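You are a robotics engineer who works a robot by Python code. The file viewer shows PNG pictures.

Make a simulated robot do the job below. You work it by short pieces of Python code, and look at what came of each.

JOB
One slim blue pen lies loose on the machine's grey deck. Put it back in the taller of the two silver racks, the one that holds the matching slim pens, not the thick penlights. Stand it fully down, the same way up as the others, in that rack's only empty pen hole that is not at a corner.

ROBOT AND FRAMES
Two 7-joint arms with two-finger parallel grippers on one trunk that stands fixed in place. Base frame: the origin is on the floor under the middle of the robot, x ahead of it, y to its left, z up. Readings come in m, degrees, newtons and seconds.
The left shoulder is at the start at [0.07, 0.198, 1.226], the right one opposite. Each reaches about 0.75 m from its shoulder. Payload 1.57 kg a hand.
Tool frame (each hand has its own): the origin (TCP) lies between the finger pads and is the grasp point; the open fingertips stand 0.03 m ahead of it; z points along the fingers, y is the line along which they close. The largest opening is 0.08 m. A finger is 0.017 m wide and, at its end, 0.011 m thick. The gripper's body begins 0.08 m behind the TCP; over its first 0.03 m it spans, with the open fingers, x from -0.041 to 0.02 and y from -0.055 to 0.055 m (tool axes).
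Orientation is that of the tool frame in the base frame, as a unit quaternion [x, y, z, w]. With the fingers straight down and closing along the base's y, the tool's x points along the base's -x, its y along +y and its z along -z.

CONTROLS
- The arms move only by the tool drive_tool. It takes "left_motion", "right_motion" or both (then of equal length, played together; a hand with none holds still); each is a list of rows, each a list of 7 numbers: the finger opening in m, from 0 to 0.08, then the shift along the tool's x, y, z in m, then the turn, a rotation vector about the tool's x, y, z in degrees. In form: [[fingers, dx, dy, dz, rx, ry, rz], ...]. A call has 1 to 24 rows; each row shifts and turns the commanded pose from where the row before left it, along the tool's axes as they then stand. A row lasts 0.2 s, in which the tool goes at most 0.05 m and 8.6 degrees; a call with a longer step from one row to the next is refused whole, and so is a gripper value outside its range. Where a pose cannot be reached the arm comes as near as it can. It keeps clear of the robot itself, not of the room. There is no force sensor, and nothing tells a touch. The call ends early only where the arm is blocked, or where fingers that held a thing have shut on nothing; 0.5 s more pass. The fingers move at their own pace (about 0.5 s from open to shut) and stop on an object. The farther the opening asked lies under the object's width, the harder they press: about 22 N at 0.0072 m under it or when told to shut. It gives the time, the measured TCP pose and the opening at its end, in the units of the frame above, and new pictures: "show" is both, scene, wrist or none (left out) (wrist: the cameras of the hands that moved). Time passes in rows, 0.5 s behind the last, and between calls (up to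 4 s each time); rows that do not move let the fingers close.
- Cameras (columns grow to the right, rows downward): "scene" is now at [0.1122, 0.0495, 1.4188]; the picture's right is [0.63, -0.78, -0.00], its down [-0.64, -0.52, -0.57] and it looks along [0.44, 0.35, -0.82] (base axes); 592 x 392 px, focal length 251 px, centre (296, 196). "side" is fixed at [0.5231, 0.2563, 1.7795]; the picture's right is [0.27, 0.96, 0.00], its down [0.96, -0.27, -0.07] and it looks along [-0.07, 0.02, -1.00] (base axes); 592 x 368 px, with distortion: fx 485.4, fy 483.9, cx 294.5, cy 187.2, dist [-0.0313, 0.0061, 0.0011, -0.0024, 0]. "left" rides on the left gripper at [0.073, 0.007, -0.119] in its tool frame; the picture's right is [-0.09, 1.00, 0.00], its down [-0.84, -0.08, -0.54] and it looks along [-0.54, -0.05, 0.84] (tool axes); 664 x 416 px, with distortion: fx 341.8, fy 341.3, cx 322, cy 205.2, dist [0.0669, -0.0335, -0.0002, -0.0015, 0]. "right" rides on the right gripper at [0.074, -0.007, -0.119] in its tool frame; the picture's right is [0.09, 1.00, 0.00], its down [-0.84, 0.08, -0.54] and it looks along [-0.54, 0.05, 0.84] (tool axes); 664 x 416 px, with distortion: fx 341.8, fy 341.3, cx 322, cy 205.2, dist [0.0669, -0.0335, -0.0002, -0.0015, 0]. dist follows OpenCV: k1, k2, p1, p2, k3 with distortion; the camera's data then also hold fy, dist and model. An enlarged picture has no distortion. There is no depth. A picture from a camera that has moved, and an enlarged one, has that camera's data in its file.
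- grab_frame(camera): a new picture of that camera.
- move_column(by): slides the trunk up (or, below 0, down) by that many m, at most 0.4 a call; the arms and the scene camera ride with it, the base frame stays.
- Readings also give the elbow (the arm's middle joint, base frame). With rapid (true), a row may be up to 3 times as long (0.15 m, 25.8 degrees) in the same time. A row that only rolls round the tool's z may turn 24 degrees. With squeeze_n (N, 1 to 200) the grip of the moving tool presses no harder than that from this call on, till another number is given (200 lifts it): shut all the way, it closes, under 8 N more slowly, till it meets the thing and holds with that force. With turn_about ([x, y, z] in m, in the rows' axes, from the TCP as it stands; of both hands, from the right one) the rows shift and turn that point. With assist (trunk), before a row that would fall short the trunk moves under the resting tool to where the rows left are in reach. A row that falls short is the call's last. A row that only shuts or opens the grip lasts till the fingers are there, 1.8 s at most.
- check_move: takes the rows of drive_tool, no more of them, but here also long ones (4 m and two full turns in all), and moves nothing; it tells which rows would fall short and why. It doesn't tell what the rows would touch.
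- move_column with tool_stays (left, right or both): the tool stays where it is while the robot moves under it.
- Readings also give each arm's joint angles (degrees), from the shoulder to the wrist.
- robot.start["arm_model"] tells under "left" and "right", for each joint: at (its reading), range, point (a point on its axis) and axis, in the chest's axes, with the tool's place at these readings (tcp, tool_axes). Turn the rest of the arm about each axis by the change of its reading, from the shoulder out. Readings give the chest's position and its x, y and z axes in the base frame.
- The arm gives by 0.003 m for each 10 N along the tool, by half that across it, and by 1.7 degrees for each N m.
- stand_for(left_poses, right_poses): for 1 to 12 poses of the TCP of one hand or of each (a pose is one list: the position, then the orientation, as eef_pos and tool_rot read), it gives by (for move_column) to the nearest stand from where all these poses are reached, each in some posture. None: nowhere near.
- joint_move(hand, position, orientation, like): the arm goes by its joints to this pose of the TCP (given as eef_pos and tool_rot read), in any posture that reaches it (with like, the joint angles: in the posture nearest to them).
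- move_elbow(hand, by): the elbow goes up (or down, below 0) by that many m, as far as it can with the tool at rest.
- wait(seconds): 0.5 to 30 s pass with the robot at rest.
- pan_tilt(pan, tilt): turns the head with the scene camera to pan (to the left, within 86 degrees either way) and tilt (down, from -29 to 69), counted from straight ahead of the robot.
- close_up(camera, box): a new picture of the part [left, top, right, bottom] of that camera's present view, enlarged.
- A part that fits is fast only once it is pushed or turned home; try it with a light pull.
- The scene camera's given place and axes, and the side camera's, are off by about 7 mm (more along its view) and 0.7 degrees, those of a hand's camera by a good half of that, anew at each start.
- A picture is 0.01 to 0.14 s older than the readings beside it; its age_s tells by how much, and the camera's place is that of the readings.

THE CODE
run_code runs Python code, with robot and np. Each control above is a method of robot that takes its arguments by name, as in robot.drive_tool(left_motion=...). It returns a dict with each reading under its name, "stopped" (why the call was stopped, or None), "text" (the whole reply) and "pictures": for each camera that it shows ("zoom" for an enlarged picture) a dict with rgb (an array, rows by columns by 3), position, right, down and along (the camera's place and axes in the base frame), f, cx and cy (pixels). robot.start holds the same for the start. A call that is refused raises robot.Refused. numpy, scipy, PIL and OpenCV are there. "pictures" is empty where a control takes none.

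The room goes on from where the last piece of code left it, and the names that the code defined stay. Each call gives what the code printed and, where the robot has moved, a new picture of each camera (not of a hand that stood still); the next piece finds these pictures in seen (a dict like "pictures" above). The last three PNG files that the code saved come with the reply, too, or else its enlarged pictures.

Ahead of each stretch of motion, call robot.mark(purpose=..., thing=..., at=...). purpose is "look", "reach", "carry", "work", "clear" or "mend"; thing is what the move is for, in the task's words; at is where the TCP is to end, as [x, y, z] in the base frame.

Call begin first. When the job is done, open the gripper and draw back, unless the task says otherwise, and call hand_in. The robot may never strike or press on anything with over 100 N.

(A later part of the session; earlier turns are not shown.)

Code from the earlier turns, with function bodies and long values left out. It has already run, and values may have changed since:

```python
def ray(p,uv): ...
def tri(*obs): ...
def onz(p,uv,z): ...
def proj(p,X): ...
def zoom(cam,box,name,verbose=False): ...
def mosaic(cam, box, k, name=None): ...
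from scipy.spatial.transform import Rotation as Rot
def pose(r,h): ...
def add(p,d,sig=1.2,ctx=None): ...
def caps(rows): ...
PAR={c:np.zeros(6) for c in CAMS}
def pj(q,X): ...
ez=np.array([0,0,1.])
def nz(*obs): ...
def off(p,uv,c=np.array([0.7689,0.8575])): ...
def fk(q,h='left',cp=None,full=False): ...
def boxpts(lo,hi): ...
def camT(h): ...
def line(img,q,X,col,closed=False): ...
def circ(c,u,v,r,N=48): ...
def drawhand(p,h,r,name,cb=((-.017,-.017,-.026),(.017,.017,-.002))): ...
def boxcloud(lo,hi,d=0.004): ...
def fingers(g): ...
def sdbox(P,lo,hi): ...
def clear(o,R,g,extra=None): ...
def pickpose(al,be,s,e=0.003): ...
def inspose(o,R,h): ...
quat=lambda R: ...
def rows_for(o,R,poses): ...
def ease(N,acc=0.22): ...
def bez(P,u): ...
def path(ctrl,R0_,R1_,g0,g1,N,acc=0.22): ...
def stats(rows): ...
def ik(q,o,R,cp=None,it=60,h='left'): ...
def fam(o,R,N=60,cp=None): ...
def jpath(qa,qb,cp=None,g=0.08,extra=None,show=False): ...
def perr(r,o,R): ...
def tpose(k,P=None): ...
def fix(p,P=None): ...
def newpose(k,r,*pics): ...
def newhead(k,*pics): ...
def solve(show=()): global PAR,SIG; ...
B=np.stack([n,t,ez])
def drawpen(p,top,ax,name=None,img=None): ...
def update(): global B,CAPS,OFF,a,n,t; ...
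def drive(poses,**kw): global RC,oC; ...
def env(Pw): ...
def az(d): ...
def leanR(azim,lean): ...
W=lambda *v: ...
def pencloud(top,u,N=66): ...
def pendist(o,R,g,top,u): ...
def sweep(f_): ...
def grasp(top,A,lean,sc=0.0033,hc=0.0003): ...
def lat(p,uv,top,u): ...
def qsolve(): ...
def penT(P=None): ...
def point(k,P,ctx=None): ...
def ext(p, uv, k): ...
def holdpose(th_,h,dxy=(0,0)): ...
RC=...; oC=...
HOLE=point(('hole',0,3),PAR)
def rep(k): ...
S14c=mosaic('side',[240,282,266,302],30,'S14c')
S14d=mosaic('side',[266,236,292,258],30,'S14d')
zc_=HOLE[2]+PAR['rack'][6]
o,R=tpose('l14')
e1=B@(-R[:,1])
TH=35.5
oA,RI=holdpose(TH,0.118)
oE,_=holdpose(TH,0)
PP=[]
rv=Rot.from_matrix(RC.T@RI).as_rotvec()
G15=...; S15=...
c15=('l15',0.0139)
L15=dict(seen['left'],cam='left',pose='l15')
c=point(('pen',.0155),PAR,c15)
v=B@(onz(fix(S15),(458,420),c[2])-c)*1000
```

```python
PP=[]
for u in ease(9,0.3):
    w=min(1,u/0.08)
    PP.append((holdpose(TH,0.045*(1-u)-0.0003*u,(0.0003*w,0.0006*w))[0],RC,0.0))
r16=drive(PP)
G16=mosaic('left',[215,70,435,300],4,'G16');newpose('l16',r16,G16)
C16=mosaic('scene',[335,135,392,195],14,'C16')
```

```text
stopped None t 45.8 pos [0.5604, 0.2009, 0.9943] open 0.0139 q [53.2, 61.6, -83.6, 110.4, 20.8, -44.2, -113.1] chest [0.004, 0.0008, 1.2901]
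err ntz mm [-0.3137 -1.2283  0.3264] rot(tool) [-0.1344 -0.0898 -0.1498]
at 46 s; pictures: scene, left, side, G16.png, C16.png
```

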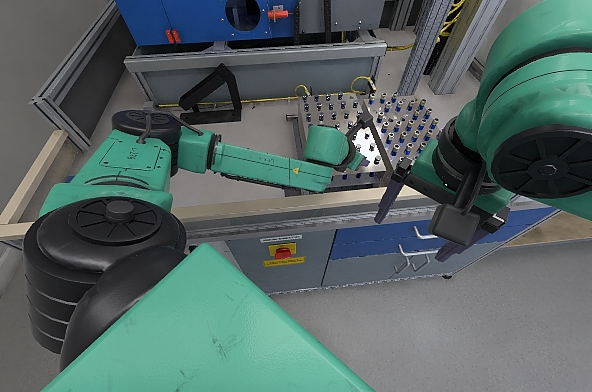

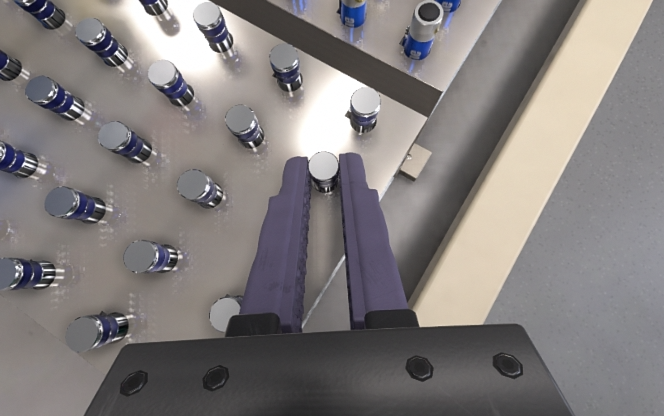

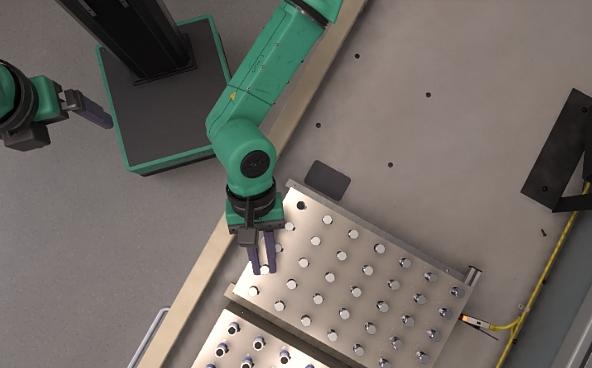

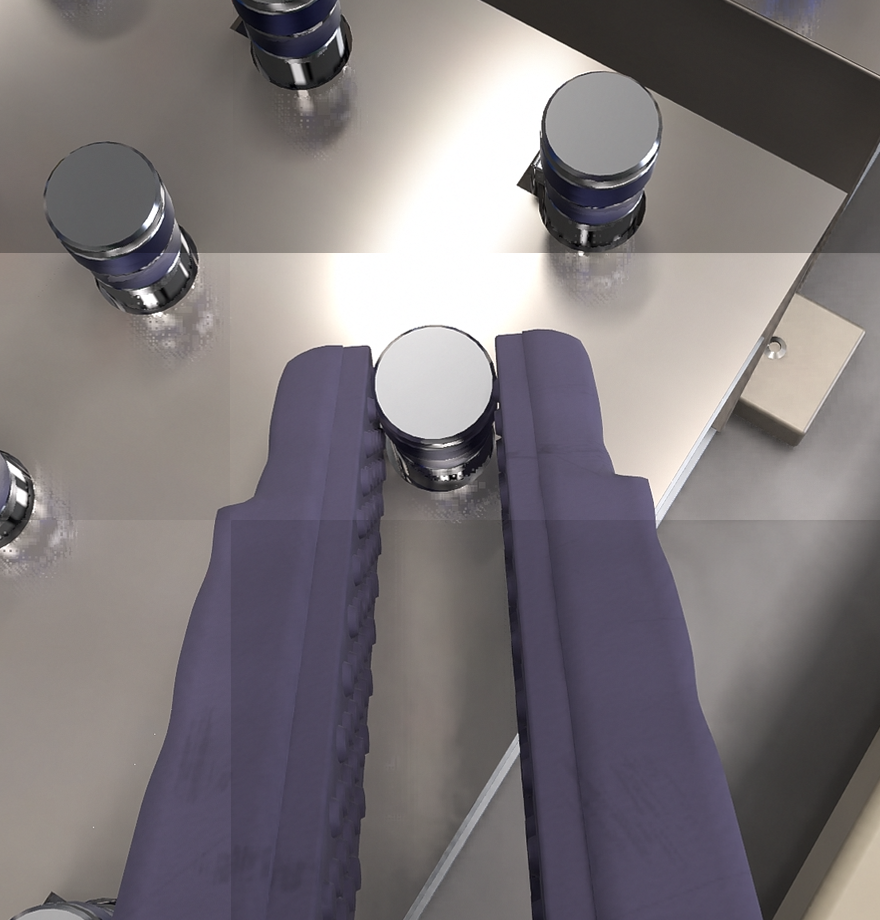

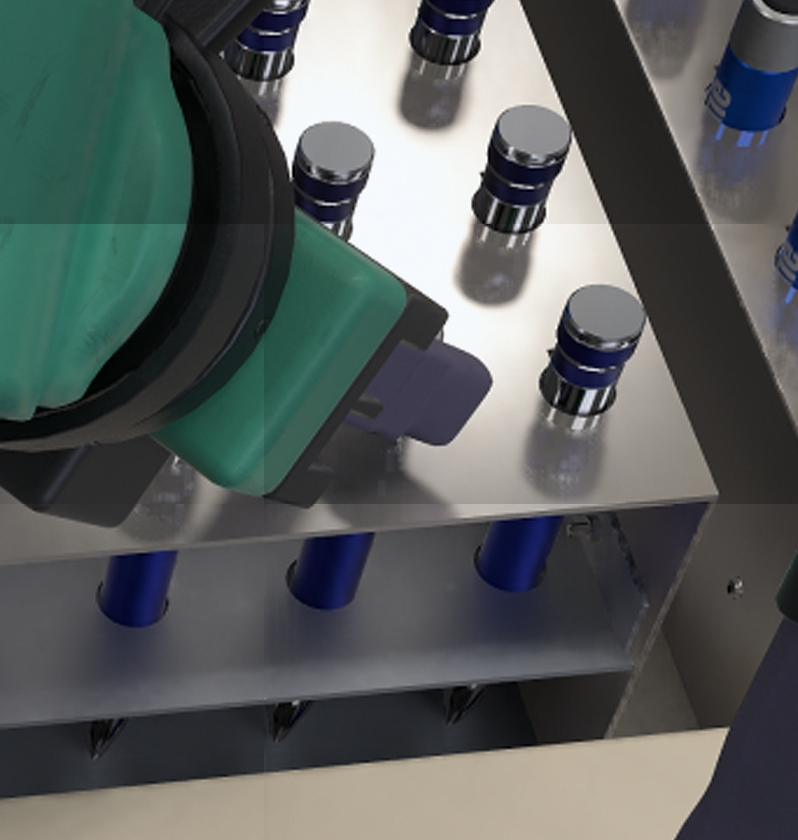

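```python
oX=oC+ez*0.12-az(-10)*0.07
robot.mark(purpose='clear',thing='slim blue pen',at=oX.tolist())
UP=path([oC,oC+ez*0.06-az(-10)*0.01,oX],RC,RC,0,0,9,0.35)
PP=[(oC,RC,0.0205)]+[(o,R,0.0205 if o[2]-oC[2]<0.04 else 0.08) for o,R,_ in UP]
print([clear(*p)[0] for p in PP])
c=robot.check_move(left_motion=rows_for(oC,RC,PP));print(c['text'])
if 'every row' in c['text']:
    r17=drive(PP)
    S17=mosaic('side',[220,150,490,366],4,'S17')
    C17=mosaic('scene',[300,130,395,200],12,'C17');newhead('h17',C17)
    L17=mosaic('left',[150,10,440,230],4.5,'L17');newpose('l17',r17,L17)
```

```text
[(1.3, 'fing', 'pens'), (2.7, 'fing', 'pens'), (8.5, 'fing', 'pens'), (17.5, 'fing', 'pens'), (35.5, 'fing', 'pens'), (54.5, 'fing', 'pens'), (74.6, 'fing', 'pens'), (90.3, 'fing', 'pens'), (100.0, 'fing', 'pens'), (103.3, 'fing', 'pens')]
every row is in reach
stopped None t 48.9 pos [0.4908, 0.2134, 1.116] open 0.0802 q [62.1, 81.8, -76.4, 139.4, 37.8, -56.9, -117.6] chest [0.0037, 0.0009, 1.2902]
err ntz mm [-0.5391 -0.5154  2.0264] rot(tool) [-0.0814 -0.2079 -0.0044]
at 49 s; pictures: scene, left, side, S17.png, C17.png, L17.png
```

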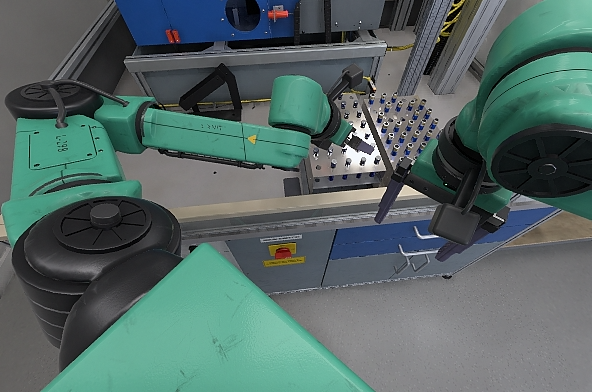

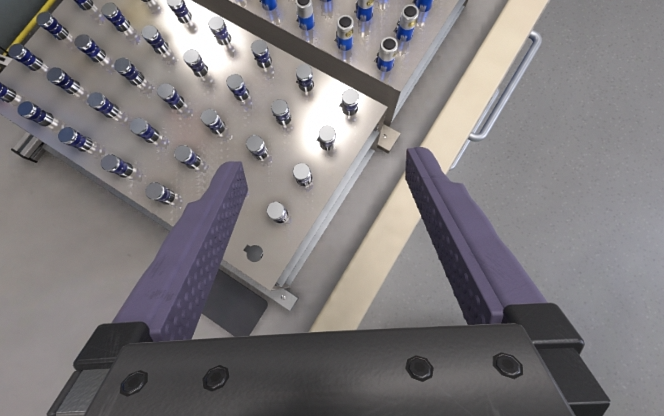

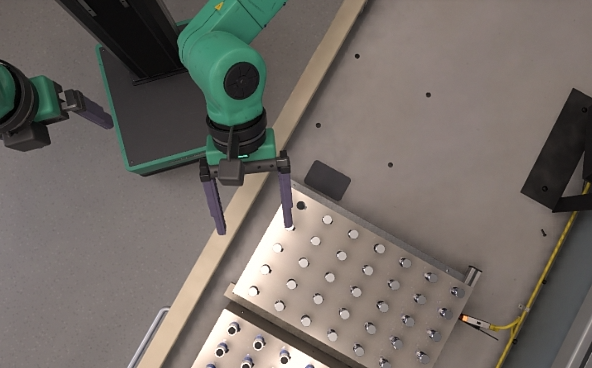

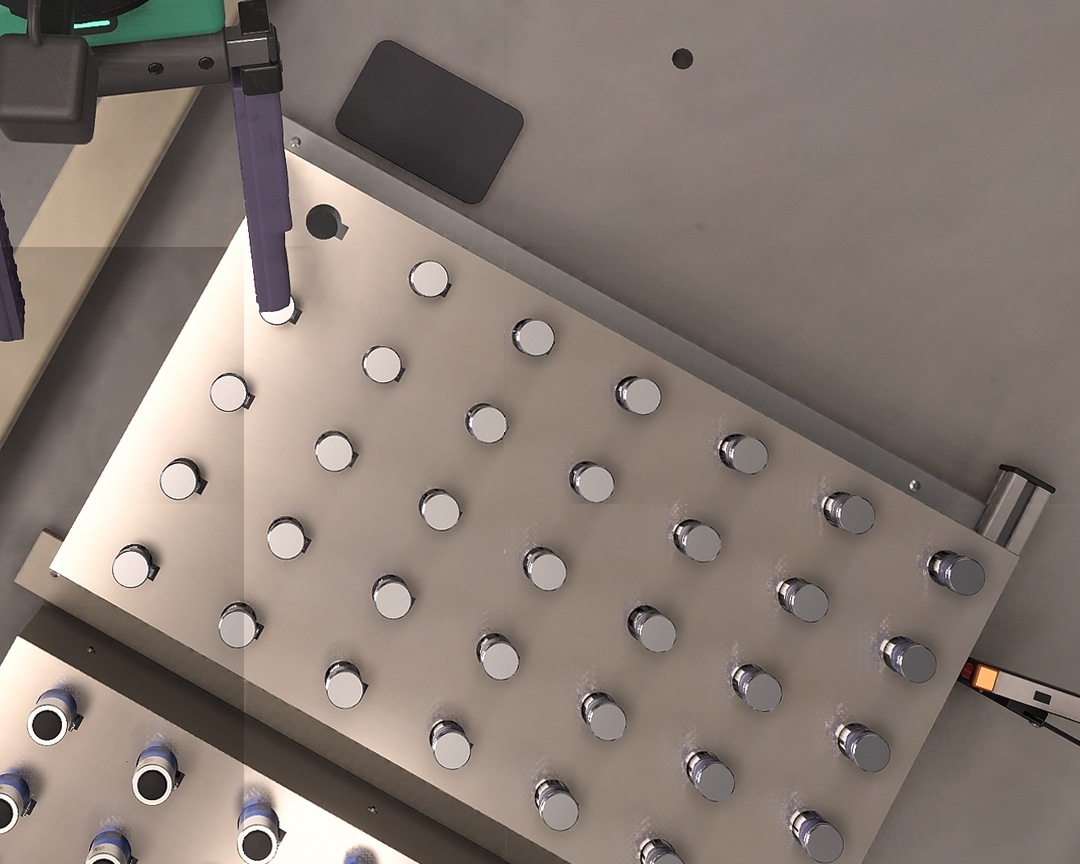

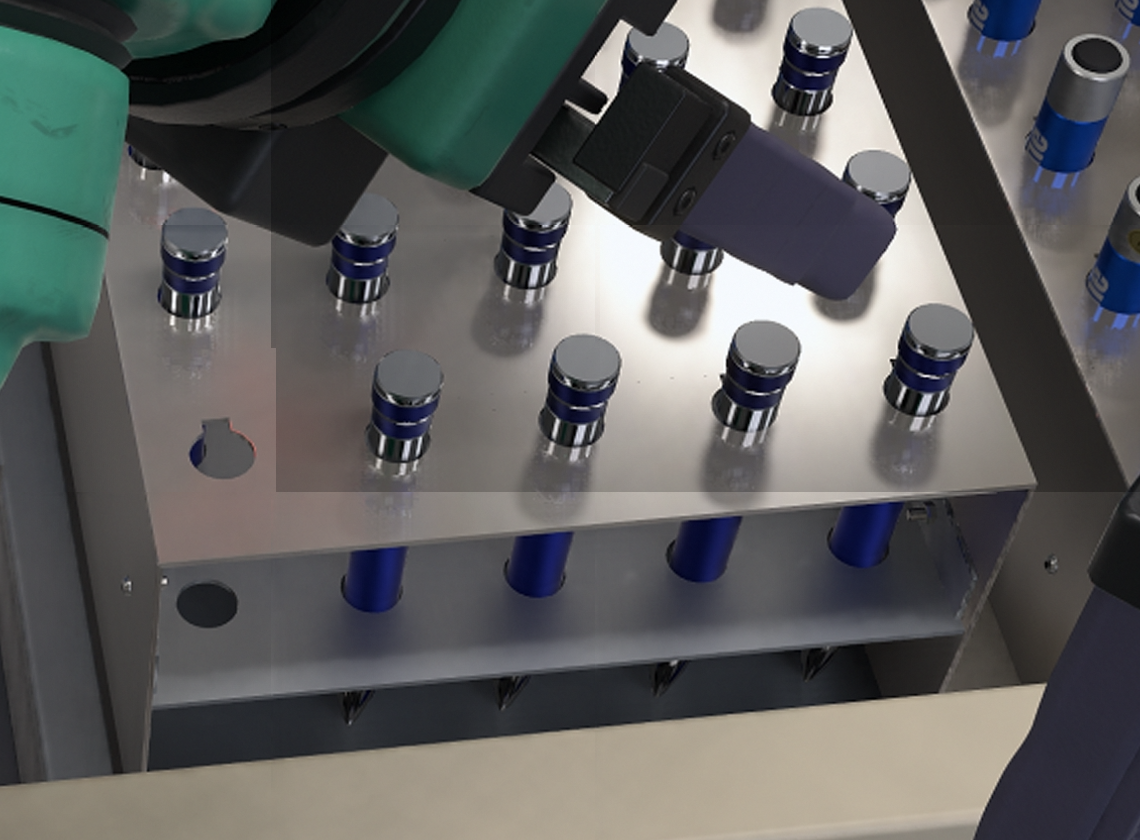

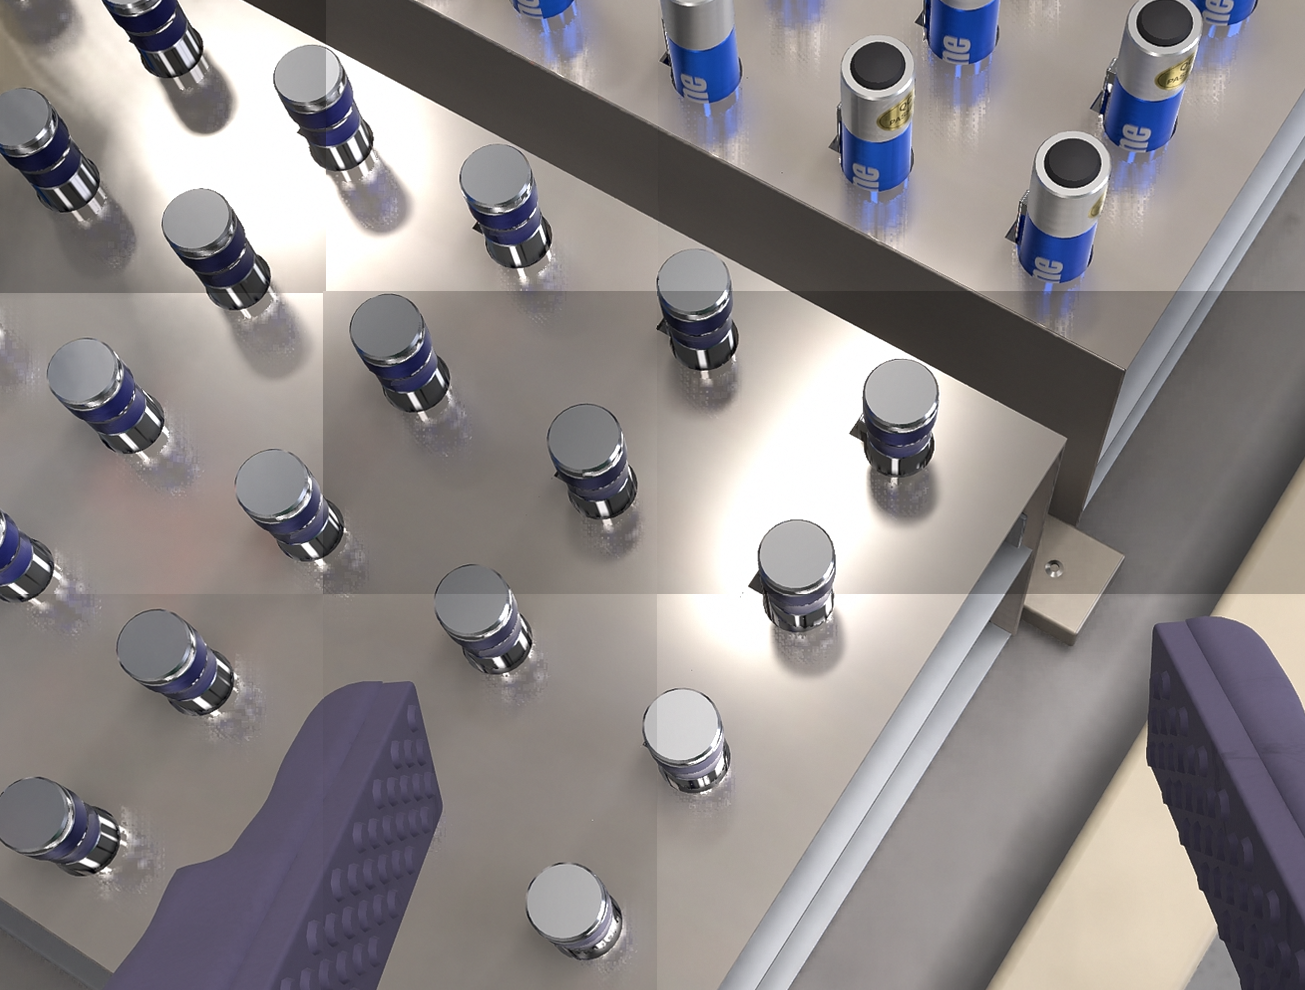

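Request:
hand_in()

```text
Handed in.
```

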